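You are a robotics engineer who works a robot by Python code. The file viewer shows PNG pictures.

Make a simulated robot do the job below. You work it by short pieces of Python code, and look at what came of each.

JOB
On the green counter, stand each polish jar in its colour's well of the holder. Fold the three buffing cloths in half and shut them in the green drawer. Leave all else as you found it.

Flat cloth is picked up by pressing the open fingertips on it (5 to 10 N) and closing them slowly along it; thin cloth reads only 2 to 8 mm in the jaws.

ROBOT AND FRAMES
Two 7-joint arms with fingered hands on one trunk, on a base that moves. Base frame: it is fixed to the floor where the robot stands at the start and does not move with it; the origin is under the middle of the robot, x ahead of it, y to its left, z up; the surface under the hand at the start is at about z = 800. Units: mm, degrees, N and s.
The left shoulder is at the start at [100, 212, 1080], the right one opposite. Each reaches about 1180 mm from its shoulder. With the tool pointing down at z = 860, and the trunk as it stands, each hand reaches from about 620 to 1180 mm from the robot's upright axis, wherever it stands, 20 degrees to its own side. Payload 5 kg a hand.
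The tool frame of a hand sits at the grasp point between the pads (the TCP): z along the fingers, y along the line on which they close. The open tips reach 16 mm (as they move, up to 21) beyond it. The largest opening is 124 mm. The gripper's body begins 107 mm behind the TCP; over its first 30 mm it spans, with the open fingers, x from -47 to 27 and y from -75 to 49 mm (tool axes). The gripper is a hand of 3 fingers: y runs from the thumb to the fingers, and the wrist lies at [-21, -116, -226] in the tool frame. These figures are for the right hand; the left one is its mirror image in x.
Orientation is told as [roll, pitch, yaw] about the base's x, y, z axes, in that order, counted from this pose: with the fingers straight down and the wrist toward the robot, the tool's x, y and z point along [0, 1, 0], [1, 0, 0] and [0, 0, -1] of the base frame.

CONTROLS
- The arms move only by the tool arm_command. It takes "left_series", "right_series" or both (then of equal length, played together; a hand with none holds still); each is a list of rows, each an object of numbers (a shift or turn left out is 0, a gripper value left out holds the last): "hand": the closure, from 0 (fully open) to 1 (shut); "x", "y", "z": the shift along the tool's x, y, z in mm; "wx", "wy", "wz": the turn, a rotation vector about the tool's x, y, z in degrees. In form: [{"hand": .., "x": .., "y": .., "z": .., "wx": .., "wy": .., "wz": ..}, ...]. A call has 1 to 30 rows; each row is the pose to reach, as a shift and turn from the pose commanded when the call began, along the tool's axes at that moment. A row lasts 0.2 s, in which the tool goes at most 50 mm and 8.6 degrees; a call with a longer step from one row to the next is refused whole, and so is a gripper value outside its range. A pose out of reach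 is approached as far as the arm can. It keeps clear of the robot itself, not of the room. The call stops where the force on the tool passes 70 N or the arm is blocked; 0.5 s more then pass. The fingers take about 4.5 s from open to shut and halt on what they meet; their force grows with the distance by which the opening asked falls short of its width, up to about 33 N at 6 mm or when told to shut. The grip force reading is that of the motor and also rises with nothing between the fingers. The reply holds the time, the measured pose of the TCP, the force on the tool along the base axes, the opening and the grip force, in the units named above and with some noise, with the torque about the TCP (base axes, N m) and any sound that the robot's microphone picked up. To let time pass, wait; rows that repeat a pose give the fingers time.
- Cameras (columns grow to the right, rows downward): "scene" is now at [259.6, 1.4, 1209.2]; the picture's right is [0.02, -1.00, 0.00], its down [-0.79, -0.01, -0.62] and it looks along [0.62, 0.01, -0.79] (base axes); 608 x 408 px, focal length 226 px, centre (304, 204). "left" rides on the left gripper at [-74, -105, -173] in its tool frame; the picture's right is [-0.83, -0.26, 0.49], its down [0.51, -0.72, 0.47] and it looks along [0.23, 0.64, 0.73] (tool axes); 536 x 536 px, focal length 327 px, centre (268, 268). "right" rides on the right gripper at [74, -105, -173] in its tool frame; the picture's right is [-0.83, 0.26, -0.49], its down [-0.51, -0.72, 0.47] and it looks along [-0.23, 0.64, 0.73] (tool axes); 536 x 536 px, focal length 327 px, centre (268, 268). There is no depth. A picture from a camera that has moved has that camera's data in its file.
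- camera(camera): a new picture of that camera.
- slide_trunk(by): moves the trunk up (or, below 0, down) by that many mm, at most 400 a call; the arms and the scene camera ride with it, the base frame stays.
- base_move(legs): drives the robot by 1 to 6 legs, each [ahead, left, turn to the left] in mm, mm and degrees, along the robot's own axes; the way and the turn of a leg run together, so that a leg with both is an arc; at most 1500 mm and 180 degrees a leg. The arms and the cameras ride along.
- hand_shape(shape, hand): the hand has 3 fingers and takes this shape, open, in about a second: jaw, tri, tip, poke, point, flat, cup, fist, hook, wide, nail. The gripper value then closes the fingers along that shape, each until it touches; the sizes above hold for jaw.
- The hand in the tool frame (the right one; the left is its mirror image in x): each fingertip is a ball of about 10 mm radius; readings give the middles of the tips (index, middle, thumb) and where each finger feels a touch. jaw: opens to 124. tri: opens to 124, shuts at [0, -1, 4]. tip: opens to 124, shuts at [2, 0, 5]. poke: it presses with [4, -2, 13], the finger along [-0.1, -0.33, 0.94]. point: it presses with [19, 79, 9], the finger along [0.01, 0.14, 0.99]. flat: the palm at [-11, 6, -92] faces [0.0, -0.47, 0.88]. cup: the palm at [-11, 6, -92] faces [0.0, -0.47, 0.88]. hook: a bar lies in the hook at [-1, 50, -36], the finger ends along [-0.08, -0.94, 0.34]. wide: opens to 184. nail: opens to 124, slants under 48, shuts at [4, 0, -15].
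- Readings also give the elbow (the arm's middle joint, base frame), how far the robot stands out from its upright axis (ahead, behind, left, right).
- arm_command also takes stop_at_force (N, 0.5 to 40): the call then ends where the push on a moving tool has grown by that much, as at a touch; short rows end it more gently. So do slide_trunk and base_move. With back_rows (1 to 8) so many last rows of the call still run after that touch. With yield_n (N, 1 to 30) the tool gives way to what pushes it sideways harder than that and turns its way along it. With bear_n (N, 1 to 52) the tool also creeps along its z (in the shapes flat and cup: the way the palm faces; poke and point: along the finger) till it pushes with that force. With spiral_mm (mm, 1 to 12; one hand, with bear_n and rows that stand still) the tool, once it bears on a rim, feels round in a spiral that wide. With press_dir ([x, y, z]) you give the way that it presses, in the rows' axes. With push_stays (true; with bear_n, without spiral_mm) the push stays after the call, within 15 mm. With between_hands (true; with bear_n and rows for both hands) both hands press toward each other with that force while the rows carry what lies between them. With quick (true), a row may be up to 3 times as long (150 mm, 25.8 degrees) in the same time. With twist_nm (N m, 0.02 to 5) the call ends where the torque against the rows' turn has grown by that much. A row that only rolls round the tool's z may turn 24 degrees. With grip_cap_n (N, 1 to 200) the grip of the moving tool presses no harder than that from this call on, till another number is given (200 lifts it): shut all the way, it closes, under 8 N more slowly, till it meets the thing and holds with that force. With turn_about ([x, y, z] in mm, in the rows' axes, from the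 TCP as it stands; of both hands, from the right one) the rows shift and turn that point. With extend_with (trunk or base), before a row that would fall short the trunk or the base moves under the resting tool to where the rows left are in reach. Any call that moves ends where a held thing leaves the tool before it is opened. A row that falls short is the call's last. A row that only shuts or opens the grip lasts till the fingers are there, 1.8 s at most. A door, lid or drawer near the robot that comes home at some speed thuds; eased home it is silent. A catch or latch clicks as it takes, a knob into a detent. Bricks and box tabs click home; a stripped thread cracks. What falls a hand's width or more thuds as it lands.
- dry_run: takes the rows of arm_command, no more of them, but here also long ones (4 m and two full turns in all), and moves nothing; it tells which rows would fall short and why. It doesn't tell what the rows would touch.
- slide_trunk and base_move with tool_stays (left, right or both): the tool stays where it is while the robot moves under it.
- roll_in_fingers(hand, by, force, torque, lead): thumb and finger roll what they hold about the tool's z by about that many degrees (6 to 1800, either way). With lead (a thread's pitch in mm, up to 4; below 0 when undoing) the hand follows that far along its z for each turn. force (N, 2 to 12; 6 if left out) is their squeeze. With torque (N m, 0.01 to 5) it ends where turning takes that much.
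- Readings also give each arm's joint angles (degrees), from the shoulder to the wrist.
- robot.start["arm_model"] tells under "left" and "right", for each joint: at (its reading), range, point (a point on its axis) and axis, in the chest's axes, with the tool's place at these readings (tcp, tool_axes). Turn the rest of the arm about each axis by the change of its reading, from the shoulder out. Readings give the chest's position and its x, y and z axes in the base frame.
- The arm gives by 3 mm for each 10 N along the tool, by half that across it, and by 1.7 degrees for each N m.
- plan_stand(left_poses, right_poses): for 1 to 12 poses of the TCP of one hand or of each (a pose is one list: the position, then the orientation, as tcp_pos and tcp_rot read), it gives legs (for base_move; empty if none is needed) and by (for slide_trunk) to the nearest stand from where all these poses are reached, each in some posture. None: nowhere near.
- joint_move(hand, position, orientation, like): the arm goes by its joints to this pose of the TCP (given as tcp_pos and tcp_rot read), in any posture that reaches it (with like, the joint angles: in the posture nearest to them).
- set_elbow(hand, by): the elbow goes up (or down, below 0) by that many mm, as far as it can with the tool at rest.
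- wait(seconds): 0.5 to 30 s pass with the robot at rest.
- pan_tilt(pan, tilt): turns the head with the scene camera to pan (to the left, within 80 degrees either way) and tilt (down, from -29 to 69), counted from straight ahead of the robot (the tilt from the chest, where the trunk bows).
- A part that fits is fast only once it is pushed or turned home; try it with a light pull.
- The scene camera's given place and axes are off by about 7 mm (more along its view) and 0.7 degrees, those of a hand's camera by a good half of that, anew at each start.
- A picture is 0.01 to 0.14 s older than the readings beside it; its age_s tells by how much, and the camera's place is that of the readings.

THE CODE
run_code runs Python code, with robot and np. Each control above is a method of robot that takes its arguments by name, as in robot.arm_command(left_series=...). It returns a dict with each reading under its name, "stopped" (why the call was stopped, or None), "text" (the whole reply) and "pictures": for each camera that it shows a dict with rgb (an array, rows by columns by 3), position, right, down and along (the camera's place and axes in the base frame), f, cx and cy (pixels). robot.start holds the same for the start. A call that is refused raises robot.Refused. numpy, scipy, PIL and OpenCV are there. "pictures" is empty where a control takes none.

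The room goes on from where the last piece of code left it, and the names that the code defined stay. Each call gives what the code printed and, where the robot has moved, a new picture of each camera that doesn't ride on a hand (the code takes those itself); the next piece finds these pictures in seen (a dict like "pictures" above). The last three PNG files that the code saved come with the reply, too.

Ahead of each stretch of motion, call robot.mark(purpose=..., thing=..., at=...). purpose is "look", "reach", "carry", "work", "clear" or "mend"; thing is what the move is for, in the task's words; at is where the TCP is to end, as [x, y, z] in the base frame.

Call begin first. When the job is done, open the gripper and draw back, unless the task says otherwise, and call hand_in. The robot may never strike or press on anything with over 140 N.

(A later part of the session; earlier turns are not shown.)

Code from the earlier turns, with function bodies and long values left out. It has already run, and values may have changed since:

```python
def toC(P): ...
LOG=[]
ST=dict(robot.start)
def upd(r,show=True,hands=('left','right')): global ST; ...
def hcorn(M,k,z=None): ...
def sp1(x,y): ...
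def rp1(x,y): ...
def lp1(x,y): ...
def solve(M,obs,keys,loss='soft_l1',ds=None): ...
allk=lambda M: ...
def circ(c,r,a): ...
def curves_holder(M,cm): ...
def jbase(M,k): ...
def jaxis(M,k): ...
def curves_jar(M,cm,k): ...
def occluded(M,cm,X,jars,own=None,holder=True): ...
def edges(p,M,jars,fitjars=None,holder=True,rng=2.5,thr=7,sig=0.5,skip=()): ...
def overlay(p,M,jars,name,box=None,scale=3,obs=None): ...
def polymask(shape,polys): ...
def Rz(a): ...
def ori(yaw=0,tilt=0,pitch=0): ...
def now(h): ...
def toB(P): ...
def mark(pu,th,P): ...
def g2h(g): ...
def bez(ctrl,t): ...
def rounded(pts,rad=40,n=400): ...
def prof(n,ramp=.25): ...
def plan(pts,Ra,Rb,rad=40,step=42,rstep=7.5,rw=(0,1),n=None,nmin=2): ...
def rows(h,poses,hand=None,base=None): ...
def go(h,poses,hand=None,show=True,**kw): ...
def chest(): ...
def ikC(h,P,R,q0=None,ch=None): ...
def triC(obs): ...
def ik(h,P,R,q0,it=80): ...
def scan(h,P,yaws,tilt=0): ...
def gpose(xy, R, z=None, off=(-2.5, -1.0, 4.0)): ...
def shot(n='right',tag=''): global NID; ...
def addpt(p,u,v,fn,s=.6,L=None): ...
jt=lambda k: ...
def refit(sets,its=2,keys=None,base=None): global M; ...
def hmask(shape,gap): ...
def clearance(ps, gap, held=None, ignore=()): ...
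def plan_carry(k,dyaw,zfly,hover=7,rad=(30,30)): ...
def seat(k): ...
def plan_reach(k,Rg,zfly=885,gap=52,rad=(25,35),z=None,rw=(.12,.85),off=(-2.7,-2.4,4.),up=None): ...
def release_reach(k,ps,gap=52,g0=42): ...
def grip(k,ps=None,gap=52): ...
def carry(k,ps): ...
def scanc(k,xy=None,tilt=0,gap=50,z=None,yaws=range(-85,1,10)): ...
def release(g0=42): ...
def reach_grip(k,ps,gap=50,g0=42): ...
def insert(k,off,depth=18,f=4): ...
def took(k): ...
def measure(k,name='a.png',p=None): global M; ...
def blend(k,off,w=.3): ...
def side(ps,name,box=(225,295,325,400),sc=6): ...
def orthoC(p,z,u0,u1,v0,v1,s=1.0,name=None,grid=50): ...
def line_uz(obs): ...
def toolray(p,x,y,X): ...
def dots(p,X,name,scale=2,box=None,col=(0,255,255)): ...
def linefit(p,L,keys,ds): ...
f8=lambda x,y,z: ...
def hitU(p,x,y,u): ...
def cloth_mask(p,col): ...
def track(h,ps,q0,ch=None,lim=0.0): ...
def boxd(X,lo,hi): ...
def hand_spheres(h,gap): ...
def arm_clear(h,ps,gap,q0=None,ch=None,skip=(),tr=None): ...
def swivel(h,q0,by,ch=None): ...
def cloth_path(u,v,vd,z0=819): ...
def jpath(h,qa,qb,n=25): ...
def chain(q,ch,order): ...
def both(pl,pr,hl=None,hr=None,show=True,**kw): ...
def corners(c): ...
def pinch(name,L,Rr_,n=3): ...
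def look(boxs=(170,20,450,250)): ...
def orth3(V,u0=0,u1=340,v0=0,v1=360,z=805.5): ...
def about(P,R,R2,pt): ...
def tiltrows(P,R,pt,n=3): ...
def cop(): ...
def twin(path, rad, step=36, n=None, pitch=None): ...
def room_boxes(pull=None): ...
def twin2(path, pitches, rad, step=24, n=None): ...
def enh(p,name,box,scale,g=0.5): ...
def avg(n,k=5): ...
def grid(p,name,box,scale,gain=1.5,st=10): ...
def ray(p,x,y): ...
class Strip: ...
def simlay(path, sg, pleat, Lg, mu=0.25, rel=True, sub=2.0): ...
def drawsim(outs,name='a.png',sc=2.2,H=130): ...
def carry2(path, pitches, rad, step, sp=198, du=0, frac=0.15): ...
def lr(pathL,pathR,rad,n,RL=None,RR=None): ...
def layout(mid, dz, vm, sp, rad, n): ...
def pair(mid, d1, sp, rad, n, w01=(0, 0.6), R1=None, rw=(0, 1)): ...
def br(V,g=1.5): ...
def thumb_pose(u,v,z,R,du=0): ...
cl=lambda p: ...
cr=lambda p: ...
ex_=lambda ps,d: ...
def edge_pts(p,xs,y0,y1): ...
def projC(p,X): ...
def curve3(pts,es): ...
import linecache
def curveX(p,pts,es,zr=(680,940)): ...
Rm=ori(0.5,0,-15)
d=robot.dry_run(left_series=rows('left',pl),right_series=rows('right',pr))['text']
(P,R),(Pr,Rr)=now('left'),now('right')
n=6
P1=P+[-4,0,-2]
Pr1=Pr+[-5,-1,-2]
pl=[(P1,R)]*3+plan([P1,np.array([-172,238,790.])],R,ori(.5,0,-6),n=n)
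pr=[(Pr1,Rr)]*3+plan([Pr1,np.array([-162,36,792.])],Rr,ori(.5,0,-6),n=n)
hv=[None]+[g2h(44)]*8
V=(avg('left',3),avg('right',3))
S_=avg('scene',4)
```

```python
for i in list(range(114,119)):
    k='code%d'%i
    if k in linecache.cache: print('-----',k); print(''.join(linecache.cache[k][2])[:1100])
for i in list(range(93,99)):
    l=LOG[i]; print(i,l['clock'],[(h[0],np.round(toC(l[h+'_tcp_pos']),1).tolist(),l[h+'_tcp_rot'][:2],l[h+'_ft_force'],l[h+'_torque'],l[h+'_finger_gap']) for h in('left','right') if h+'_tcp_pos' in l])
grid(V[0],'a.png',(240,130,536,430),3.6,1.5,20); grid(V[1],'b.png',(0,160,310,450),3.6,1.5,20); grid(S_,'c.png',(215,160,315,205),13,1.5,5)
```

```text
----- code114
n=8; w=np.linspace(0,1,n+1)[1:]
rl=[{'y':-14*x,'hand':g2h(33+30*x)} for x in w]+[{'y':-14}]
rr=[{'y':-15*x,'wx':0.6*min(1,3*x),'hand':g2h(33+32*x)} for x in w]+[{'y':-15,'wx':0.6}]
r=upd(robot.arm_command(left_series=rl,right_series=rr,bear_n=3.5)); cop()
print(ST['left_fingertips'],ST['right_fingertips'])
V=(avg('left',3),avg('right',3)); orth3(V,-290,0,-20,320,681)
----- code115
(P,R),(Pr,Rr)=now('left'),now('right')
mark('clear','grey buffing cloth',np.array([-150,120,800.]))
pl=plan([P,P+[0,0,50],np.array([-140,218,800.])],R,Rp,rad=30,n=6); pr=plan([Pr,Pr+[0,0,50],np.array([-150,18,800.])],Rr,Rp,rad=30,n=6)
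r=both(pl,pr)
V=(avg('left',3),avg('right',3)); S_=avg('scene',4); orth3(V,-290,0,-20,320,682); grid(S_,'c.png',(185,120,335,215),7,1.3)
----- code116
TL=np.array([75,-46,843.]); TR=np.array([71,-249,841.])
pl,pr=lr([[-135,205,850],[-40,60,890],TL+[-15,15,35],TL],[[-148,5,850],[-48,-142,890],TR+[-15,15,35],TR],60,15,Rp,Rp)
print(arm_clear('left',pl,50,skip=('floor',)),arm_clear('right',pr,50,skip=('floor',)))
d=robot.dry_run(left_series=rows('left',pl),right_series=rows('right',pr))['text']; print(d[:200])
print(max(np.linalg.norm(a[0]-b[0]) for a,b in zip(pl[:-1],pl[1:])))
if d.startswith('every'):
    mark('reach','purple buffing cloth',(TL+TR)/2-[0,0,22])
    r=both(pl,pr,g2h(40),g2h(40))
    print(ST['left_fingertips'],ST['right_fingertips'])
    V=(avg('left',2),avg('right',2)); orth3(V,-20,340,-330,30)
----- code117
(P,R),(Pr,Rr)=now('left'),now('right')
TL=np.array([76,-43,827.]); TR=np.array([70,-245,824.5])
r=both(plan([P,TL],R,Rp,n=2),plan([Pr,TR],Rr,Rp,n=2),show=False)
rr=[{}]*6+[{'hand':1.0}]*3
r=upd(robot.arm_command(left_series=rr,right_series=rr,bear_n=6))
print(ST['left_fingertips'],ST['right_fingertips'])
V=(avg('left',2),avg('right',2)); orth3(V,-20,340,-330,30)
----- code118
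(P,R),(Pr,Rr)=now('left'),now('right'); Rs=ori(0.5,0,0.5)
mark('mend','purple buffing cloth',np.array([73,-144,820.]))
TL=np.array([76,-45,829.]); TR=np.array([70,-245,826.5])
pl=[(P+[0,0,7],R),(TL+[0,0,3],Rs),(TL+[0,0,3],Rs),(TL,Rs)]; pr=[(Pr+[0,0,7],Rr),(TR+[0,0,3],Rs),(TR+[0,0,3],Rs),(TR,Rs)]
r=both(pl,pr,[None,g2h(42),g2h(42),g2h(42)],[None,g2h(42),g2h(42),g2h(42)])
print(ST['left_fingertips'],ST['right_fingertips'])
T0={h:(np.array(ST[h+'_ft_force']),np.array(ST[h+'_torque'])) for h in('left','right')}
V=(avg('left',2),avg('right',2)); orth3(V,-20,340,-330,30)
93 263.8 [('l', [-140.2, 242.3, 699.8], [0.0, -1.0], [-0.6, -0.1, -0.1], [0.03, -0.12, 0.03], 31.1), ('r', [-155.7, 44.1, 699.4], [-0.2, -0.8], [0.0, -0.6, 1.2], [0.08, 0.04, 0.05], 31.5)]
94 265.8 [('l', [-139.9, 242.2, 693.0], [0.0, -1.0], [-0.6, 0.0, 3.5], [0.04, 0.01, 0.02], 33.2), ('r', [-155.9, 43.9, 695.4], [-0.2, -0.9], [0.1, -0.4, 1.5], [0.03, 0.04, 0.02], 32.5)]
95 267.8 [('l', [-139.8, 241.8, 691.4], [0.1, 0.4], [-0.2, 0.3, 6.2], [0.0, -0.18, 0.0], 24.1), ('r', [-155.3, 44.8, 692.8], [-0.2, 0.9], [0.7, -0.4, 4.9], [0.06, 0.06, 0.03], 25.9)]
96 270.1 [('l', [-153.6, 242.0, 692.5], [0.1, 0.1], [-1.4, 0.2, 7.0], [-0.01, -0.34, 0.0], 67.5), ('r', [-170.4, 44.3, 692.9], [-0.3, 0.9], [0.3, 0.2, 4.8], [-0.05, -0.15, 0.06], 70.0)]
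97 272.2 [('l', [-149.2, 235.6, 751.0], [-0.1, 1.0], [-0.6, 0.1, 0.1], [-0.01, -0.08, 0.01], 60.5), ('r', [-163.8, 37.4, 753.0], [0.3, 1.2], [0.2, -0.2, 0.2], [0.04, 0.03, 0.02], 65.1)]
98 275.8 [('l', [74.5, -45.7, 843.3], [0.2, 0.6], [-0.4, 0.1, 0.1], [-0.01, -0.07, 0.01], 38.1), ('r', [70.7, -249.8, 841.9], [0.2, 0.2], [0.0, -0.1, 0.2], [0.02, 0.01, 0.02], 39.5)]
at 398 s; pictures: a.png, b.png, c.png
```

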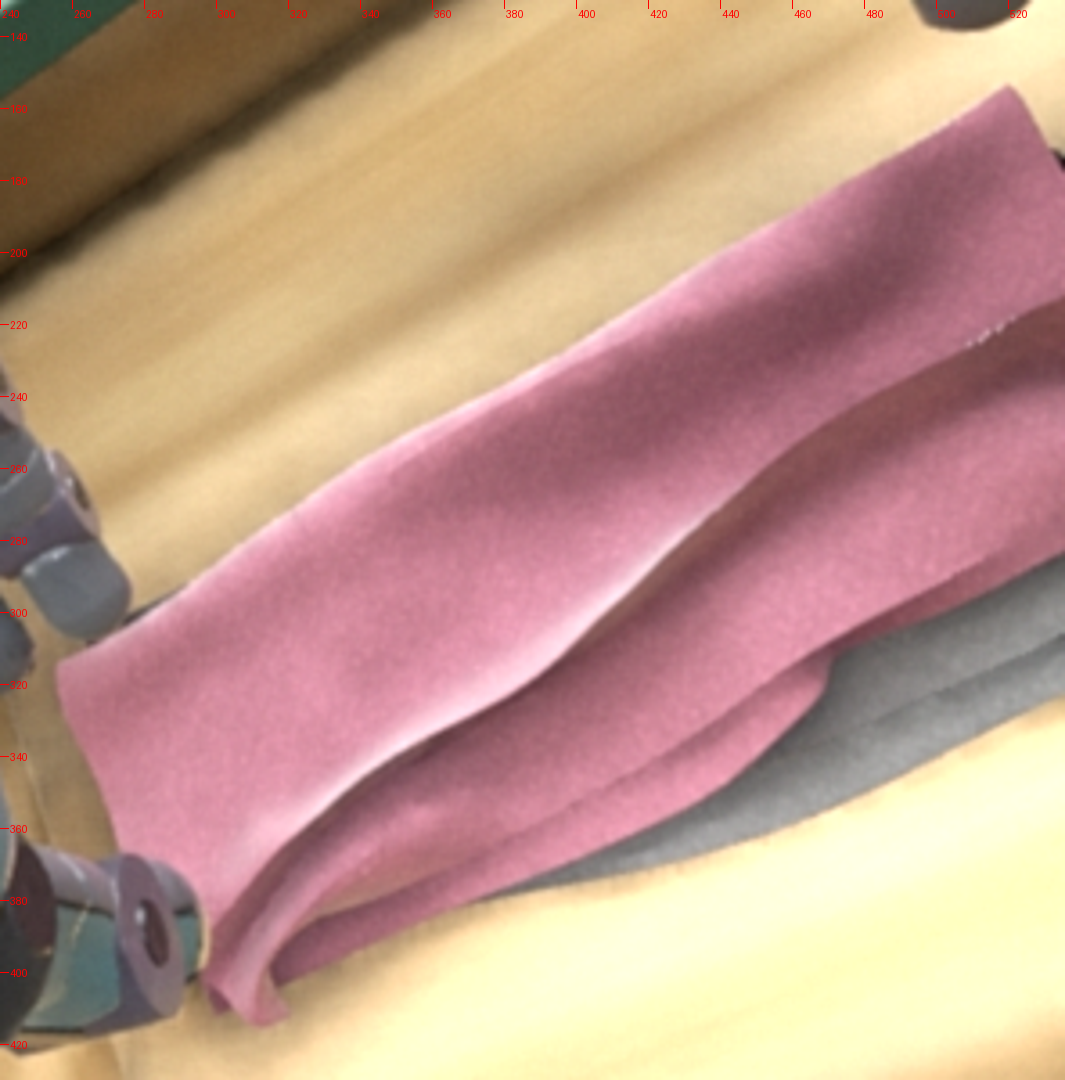

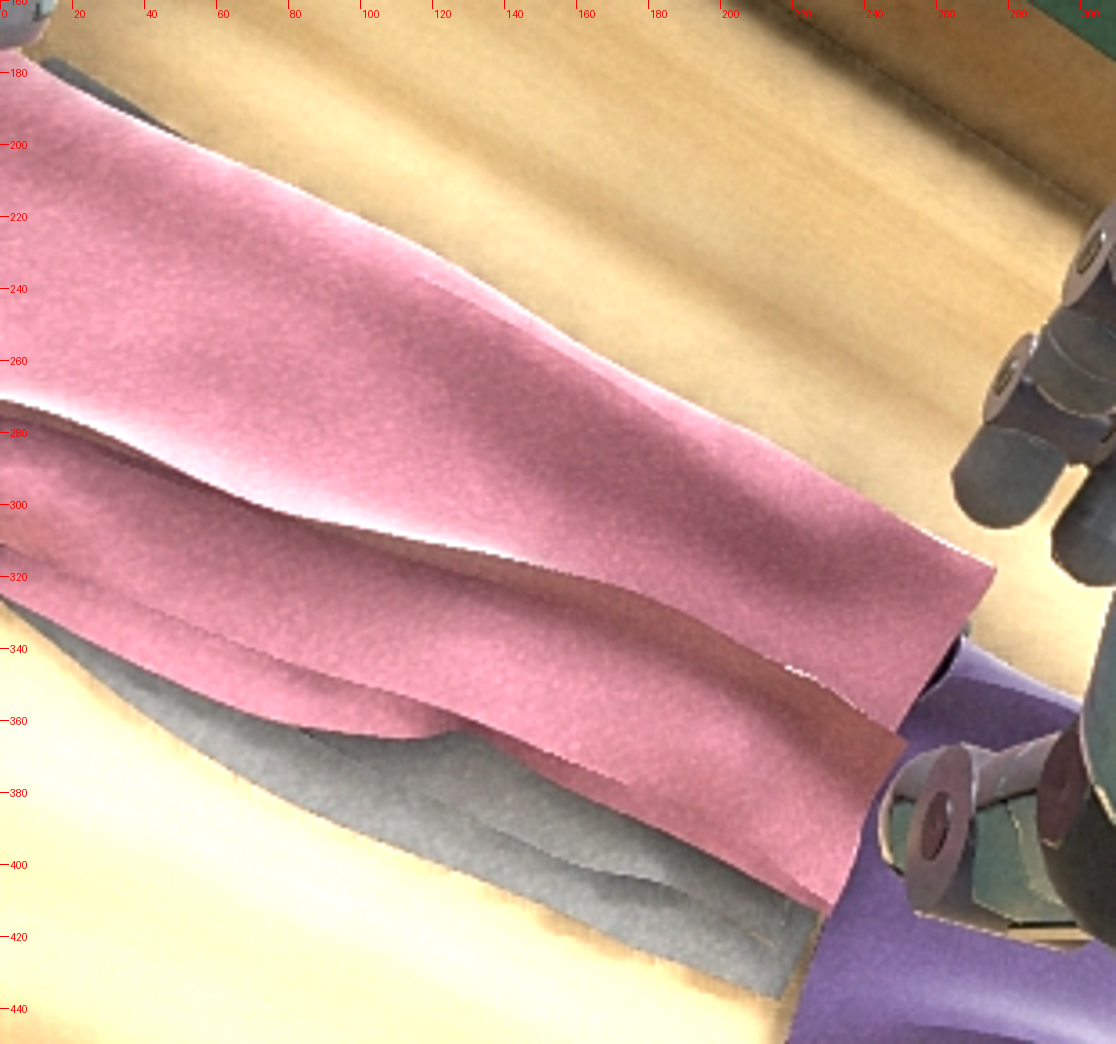

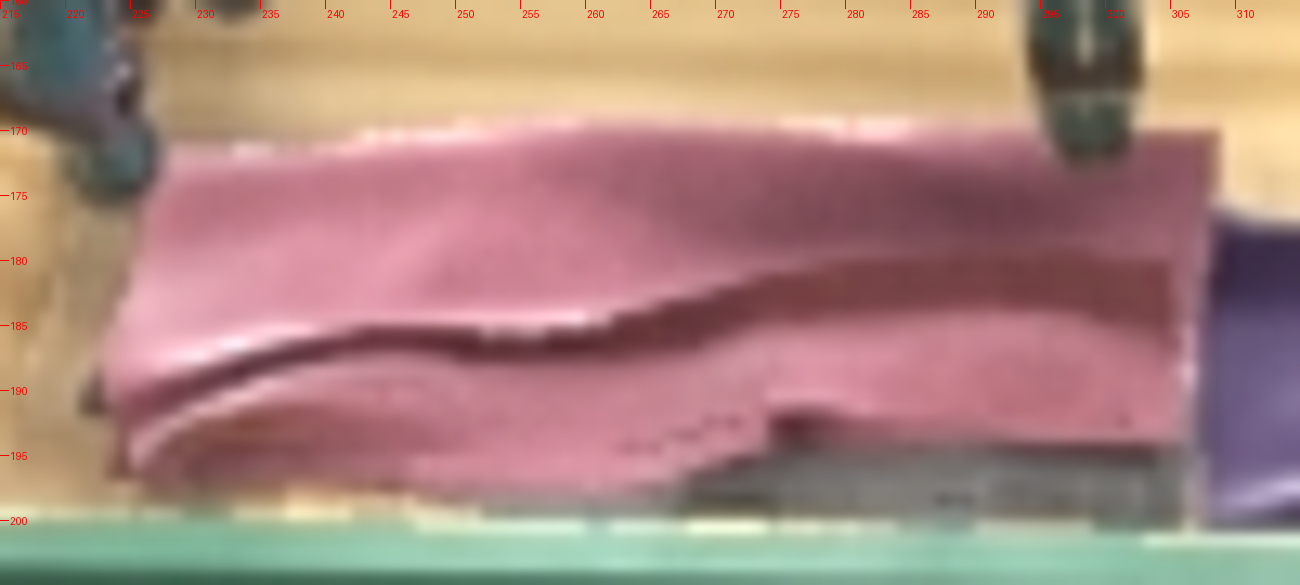

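```python
print('ridge R',triC([(V[1],252,366),(S_,305,180.3)]))
print('fold R',triC([(V[1],277,318),(S_,309,170.2)]),triC([(V[1],277,318),(V[0],520.5,153.5)]))
print('fold L',triC([(V[0],256,315),(S_,227,171.3)]))
print('corner R',triC([(V[1],231,413),(S_,305,194)]))
print('corner L',triC([(V[0],312,414),(S_,225.5,197)]))
rid=[(224,189.5),(232,187),(243,185),(255,185.7),(262,184.5),(270,182),(280,179.8),(295,179.3),(305,180.3)]
curveX(V[0],[(305,378),(330,353),(360,334),(400,305),(450,263),(510,225)],rid,(675,730))
curveX(V[1],[(20,276),(80,301),(160,319),(220,346)],rid,(675,730))
fo=[(227,171.3),(240,171),(250,169.8),(260,169),(280,169),(295,169.8),(309,170.2)]
curveX(V[0],[(290,296),(340,258),(400,226),(460,189)],fo,(675,730))
hm=[(225,195),(230,192.5),(238,191),(245,193),(255,194.5),(265,194),(274,191),(285,192.5),(300,193)]
curveX(V[0],[(330,384),(360,375),(420,340),(470,309)],hm,(675,730))
curveX(V[1],[(130,360),(170,377),(210,399)],hm,(675,730))
```

```text
ridge R (array([-158.59,   19.01,  712.62]), array([0.2, 0.2]))
fold R (array([-100.74,    7.84,  700.67]), array([0.3, 0.3])) (array([-101.84,    9.09,  703.19]), array([0.4, 0.4]))
fold L (array([-103.89,  280.18,  690.63]), array([1.2, 1.2]))
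corner R (array([-196.25,   16.51,  693.  ]), array([1.3, 1.3]))
corner L (array([-211.31,  260.6 ,  686.05]), array([0., 0.]))
305 378 (np.float64(0.04), array([-185.6,  250.5,  700. ]), np.float64(229.6))
330 353 (np.float64(0.02), array([-176.3,  221.6,  700.5]), np.float64(239.5))
360 334 (np.float64(0.03), array([-172.8,  191.9,  699. ]), np.float64(249.3))
400 305 (np.float64(0.01), array([-165.8,  152.2,  697.5]), np.float64(262.4))
450 263 (np.float64(0.02), array([-158.4,  104.6,  709.5]), np.float64(277.4))
510 225 (np.float64(0.02), array([-154.6,   56.4,  711.5]), np.float64(293.0))
20 276 (np.float64(0.01), array([-175.6,  204.7,  703. ]), np.float64(244.8))
80 301 (np.float64(0.02), array([-171.5,  162.6,  700. ]), np.float64(258.7))
160 319 (np.float64(0.01), array([-158.4,  104.6,  709.5]), np.float64(277.4))
220 346 (np.float64(0.02), array([-156.7,   51.9,  714. ]), np.float64(294.3))
290 296 (np.float64(0.02), array([-107.6,  235.8,  697. ]), np.float64(239.9))
340 258 (np.float64(0.02), array([-100.2,  175.6,  700. ]), np.float64(258.2))
400 226 (np.float64(0.02), array([-108.2,  117.5,  710. ]), np.float64(275.1))
460 189 (np.float64(0.02), array([-101.3,   59.6,  702. ]), np.float64(293.2))
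330 384 (np.float64(0.03), array([-197.9,  233.1,  696.5]), np.float64(234.6))
360 375 (np.float64(0.02), array([-202.2,  206.8,  699.5]), np.float64(242.6))
420 340 (np.float64(0.04), array([-193.9,  153.1,  683. ]), np.float64(261.5))
470 309 (np.float64(0.0), array([-192.7,  111.3,  698. ]), np.float64(274.4))
130 360 (np.float64(0.02), array([-193.5,  108.1,  698.5]), np.float64(275.4))
170 377 (np.float64(0.02), array([-190.3,   73.9,  689.5]), np.float64(286.8))
210 399 (np.float64(0.04), array([-192.7,   36.4,  692. ]), np.float64(298.9))
at 398 s; pictures: none, as the robot has not moved
```

```python
(P,R),(Pr,Rr)=now('left'),now('right'); RLs=ori(0.5,0,0.2); RRs=ori(0.5,0,-0.3)
TL=np.array([-169.5,233,699.]); TR=np.array([-159.5,44,699.])
pl=plan([P,TL+[0,0,35],TL],R,RLs,rad=20,n=6,rw=(0,.6)); pr=plan([Pr,TR+[0,0,35],TR],Rr,RRs,rad=20,n=6,rw=(0,.6))
print(arm_clear('left',pl,30,skip=('floor',)),arm_clear('right',pr,30,skip=('floor',)))
d=robot.dry_run(left_series=rows('left',pl,g2h(25)),right_series=rows('right',pr,g2h(27)))['text']; print(d[:400])
if d.startswith('every'):
    mark('work','smooth the folded pink buffing cloth',TL-[0,0,6])
    r=both(pl,pr,g2h(25),g2h(27))
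    T0={h:(np.array(ST[h+'_ft_force']),np.array(ST[h+'_torque'])) for h in('left','right')}
    rr=[{}]*7
    r=upd(robot.arm_command(left_series=rr,right_series=rr,bear_n=4)); cop()
    print(ST['left_fingertips'],ST['right_fingertips'])
    V=(avg('left',3),avg('right',3)); orth3(br(V,1.3),-290,0,-20,320,686)
```

```text
{'hand': (np.float64(31.6), 'hand8-sideL row5'), 'arm': (np.float64(93.1), 'arm7-panel row5'), 'margin': 27, 'err': 0, 'el': array([-564.,  597.,  955.]), 'q': array([ 96.,  58., -75., 116.,  39., -68.,  63.])} {'hand': (np.float64(58.2), 'hand10-panel row4'), 'arm': (np.float64(94.5), 'arm7-panel row5'), 'margin': 26, 'err': 0, 'el': array([-367., -398., 1031.]), 'q': array([ 120.,   27., -103.,  107., -138.,   75.,  -89.])}
every row is in reach
left fingertips at the last pose, as now bent (base frame): [[385.0, 299.0, 694.0], [393.0, 321.0, 694.0], [326.0, 327.0, 696.0]]
right fingertips at the last pose, as now bent (base frame): [[339.0, 132.0, 694.0], [331.0, 108.0, 694.0], [274.0, 143.0, 696.0]]
t 399.6 stopped: None
  left C [-169.7  233.6  699.2] rot [0.2, -0.2, -18.4] F [-0.6, 0.0, 0.1] gap 23.8 gf 0.0 q [96.3, 58.1, -74.5, 115.9, 38.9, -68.4, 63.1]
  right C [-159.3   43.7  698.5] rot [-0.3, 0.0, -18.2] F [0.4, 0.2, 0.3] gap 27.6 gf 0.2 q [119.7, 27.1, -102.6, 107.1, -138.3, 74.8, -88.9]
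  extra {"left joints allow a turn about the tool's z of": [220.0, -50.0], "right joints allow a turn about the tool's z of": [290.0, -60.0]}
t 401.2 stopped: None
  left C [-169.6  233.7  694.3] rot [0.3, -0.4, -18.4] F [-0.3, 0.2, 3.6] gap 24.8 gf 0.0 q [95.8, 58.0, -74.5, 115.7, 38.2, -68.0, 63.3]
  right C [-159.    43.7  695.1] rot [-0.3, -0.1, -18.2] F [0.3, -0.2, 3.6] gap 27.3 gf 0.1 q [119.5, 27.0, -102.7, 106.9, -138.7, 74.7, -88.8]
  extra {'left_mean force': [-0.31, 0.13, 1.7], 'right_mean force': [0.36, -0.02, 1.99], "left joints allow a turn about the tool's z of": [220.0, -40.0], "right joints allow a turn about the tool's z of": [290.0, -60.0]}
left F [0.22 0.29 3.5 ] centre of pressure u 12.6 v -5.6
right F [ 0.03 -0.41  3.3 ] centre of pressure u -4.1 v 13.3
[[-7.9, 22.6, 5.0], [16.0, 22.0, 5.4], [-0.4, -23.2, 4.2]] [[9.1, 22.9, 5.2], [-16.5, 23.3, 4.7], [-0.5, -24.7, 3.3]]
at 401 s; pictures: scene, b.png, a.png
```

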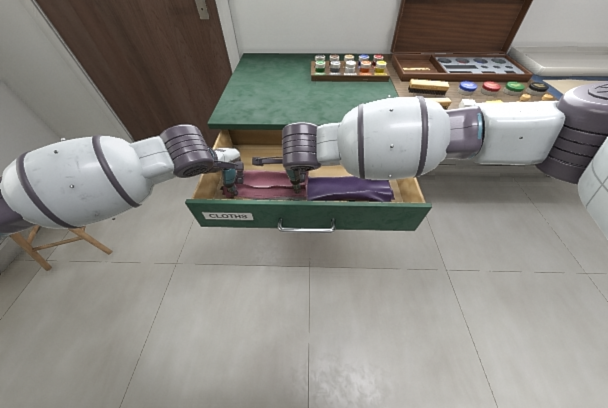

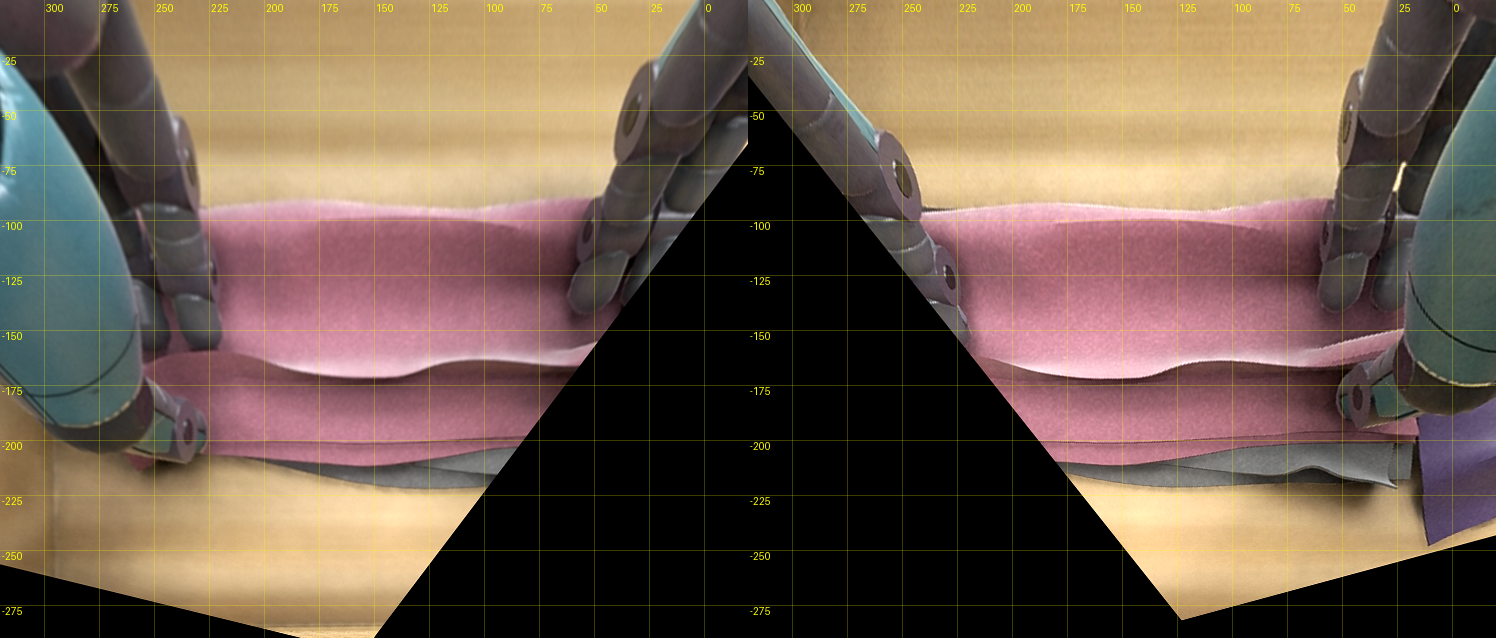

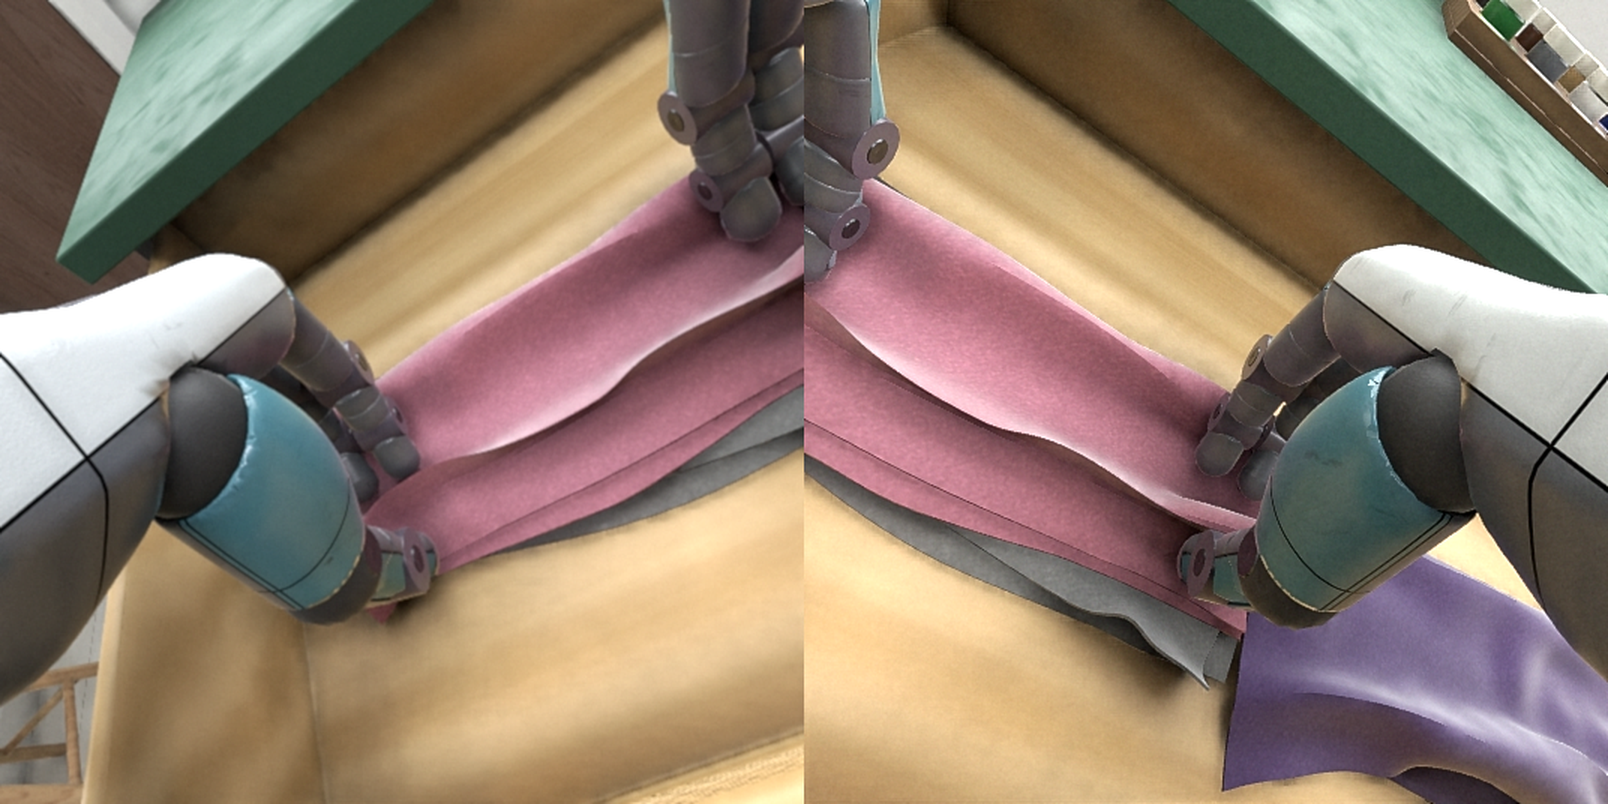

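```python
n=8; w=np.linspace(0,1,n+1)[1:]
rl=[{'wx':-0.4}]+[{'y':8*x,'wx':-0.5-0.3*x,'hand':g2h(25+28*x)} for x in w]+[{'y':8,'wx':-0.8}]
rr=[{'wx':-0.1}]+[{'y':11*x,'wx':-0.15-0.3*x,'hand':g2h(27+29*x)} for x in w]+[{'y':11,'wx':-0.45}]
r=upd(robot.arm_command(left_series=rl,right_series=rr,bear_n=3.5)); cop()
print(ST['left_fingertips'],ST['right_fingertips'])
V=(avg('left',3),avg('right',3)); S_=avg('scene',4); orth3(br(V,1.3),-290,0,-20,320,686); grid(S_,'c.png',(205,150,335,205),10,1.5,5)
```

```text
t 403.9 stopped: None
  left C [-161.3  233.6  694.2] rot [0.4, -1.1, -18.4] F [-1.0, 0.3, 3.8] gap 54.6 gf 0.0 q [95.7, 57.4, -74.4, 114.8, 37.6, -67.5, 63.0]
  right C [-148.8   44.3  693.7] rot [-0.3, -0.3, -18.2] F [0.7, -0.3, 0.8] gap 42.3 gf 9.8 q [119.4, 26.6, -102.6, 105.4, -138.7, 73.9, -89.5]
  extra {"left joints allow a turn about the tool's z of": [220.0, -40.0], "right joints allow a turn about the tool's z of": [290.0, -60.0]}
left F [-0.48  0.15  3.7 ] centre of pressure u 39.4 v 15.0
right F [ 0.45 -0.38  0.5 ] centre of pressure u 17.6 v 106.4
[[-8.4, 37.5, 4.7], [15.0, 37.8, 5.4], [0.0, -37.5, 4.2]] [[7.9, 20.9, 2.1], [-15.4, 32.4, 2.5], [2.3, -15.9, 0.1]]
at 405 s; pictures: scene, b.png, a.png, c.png
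```

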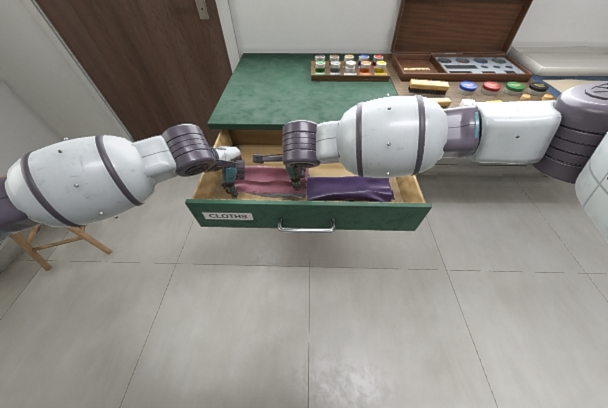

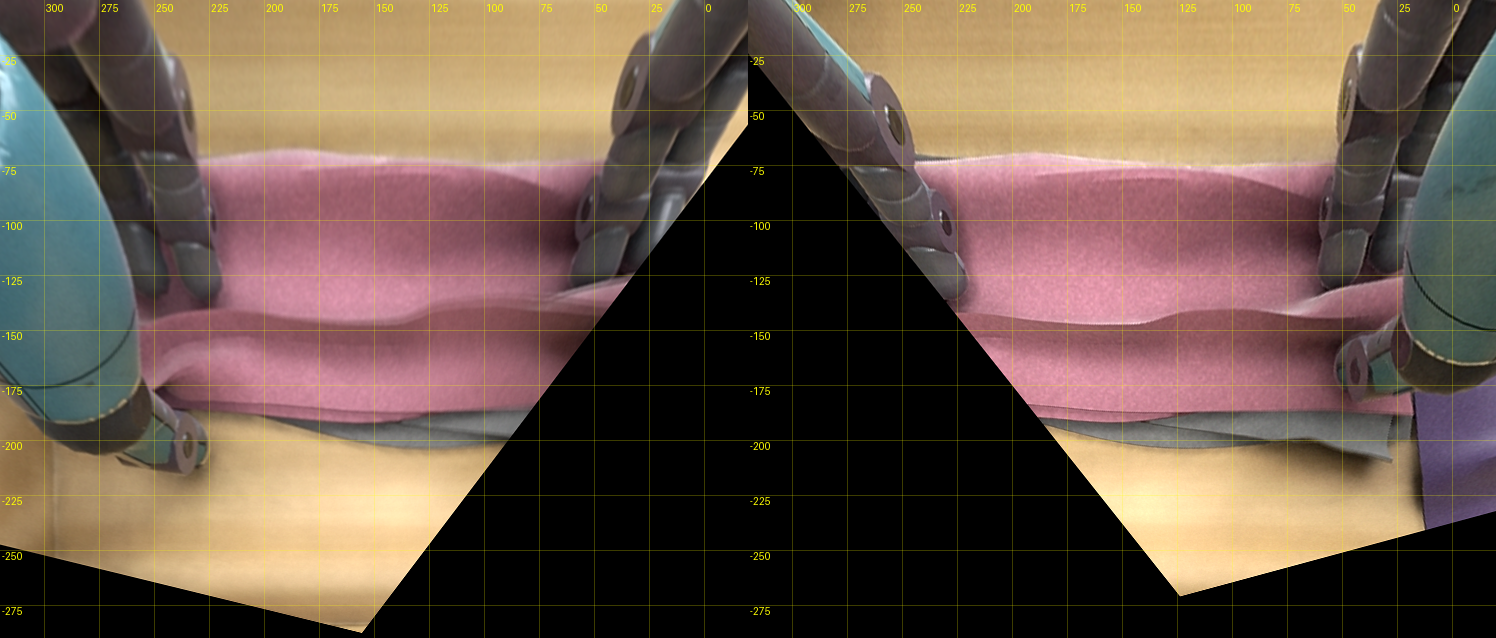

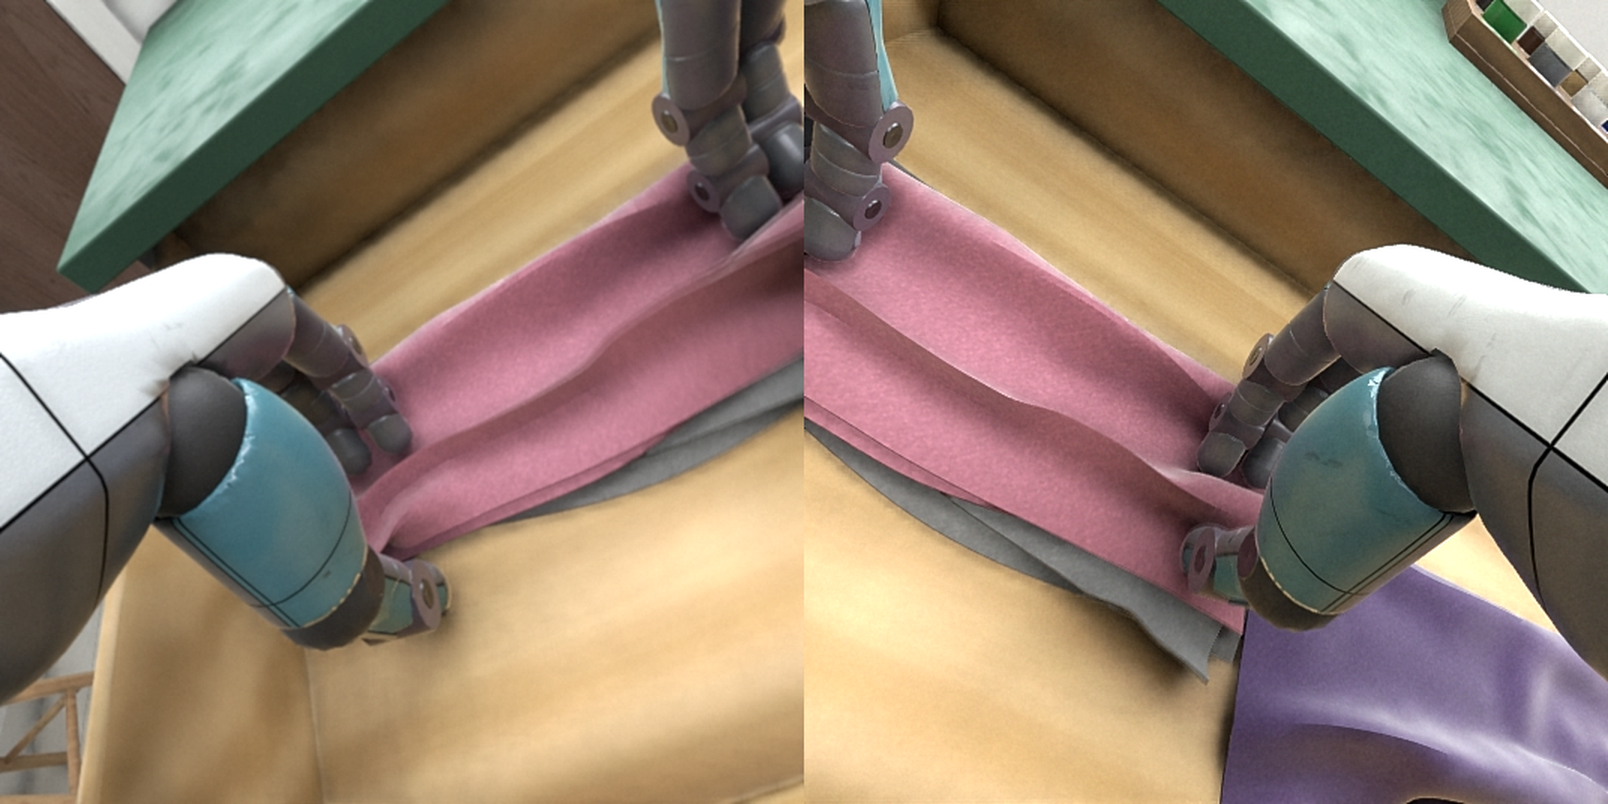

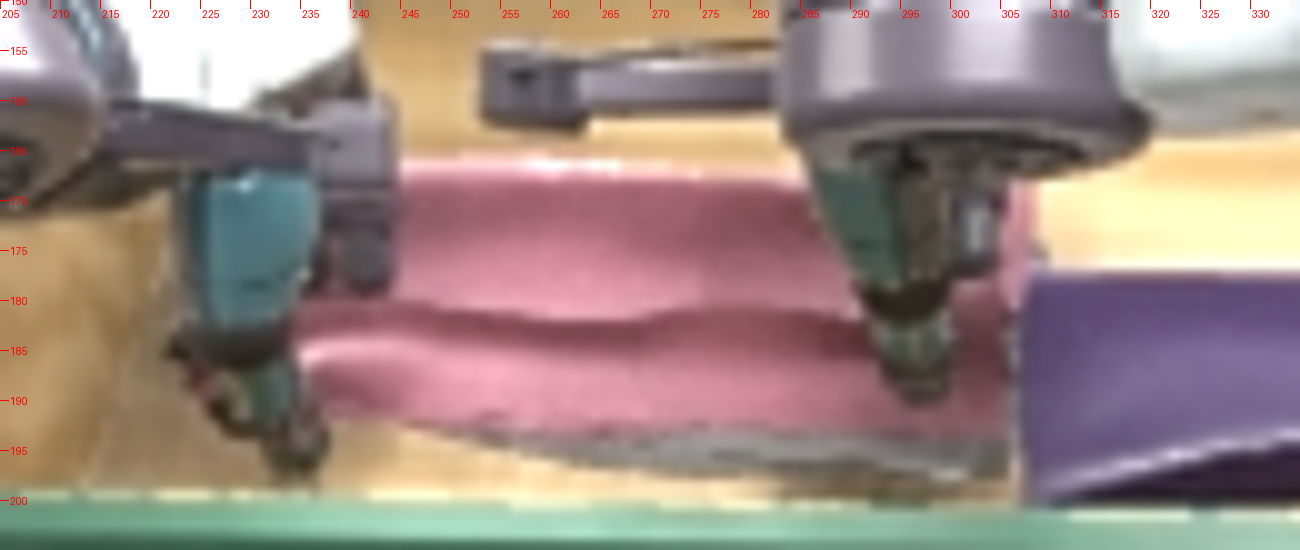

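```python
(P,R),(Pr,Rr)=now('left'),now('right'); n=6
pl=[(P+[0,0,z],R) for z in (1,2.5,5,9)]+plan([P+[0,0,9],P+[0,0,50],np.array([-175,232,815.])],R,ori(.5,0,-6),rad=30,n=n)
pr=[(Pr+[0,0,z],Rr) for z in (0,1.5,3.5,8)]+plan([Pr+[0,0,8],Pr+[0,0,50],np.array([-170,15,815.])],Rr,ori(.5,0,-6),rad=30,n=n)
mark('clear','pink buffing cloth',np.array([-175,232,815.]))
r=both(pl,pr,None,[g2h(31)]*10)
print(ST['left_fingertips'],ST['right_fingertips'])
V=(avg('left',3),avg('right',3)); S_=avg('scene',4); orth3(br(V,1.3),-290,0,-20,320,688); grid(S_,'c.png',(205,150,405,210),7,1.5,10)
```

```text
t 406.4 stopped: stopped in row 6 (right hand): the held thing left the tool; the commanded pose is now the measured one
  left C [-161.8  233.5  728.9] rot [0.2, 0.3, -18.4] F [-0.4, 0.2, -0.3] gap 52.8 gf 0.1 q [98.0, 57.7, -72.4, 115.7, 42.3, -70.8, 61.0]
  right C [-149.7   42.7  730.2] rot [-0.3, 0.9, -18.2] F [0.2, 0.0, -0.2] gap 31.8 gf 0.0 q [121.9, 27.4, -100.7, 106.6, -134.3, 75.5, -91.5]
  extra {"left joints allow a turn about the tool's z of": [220.0, -40.0], "right joints allow a turn about the tool's z of": [290.0, -60.0], 'stopped in row 6 (right hand)': 'the held thing left the tool; the commanded pose is now the measured one'}
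[[-9.4, 36.2, 4.7], [16.1, 36.2, 4.3], [0.0, -37.5, 4.2]] [[7.9, 24.9, 4.7], [-16.0, 25.0, 4.8], [1.0, -27.2, 2.3]]
at 406 s; pictures: scene, b.png, a.png, c.png
```

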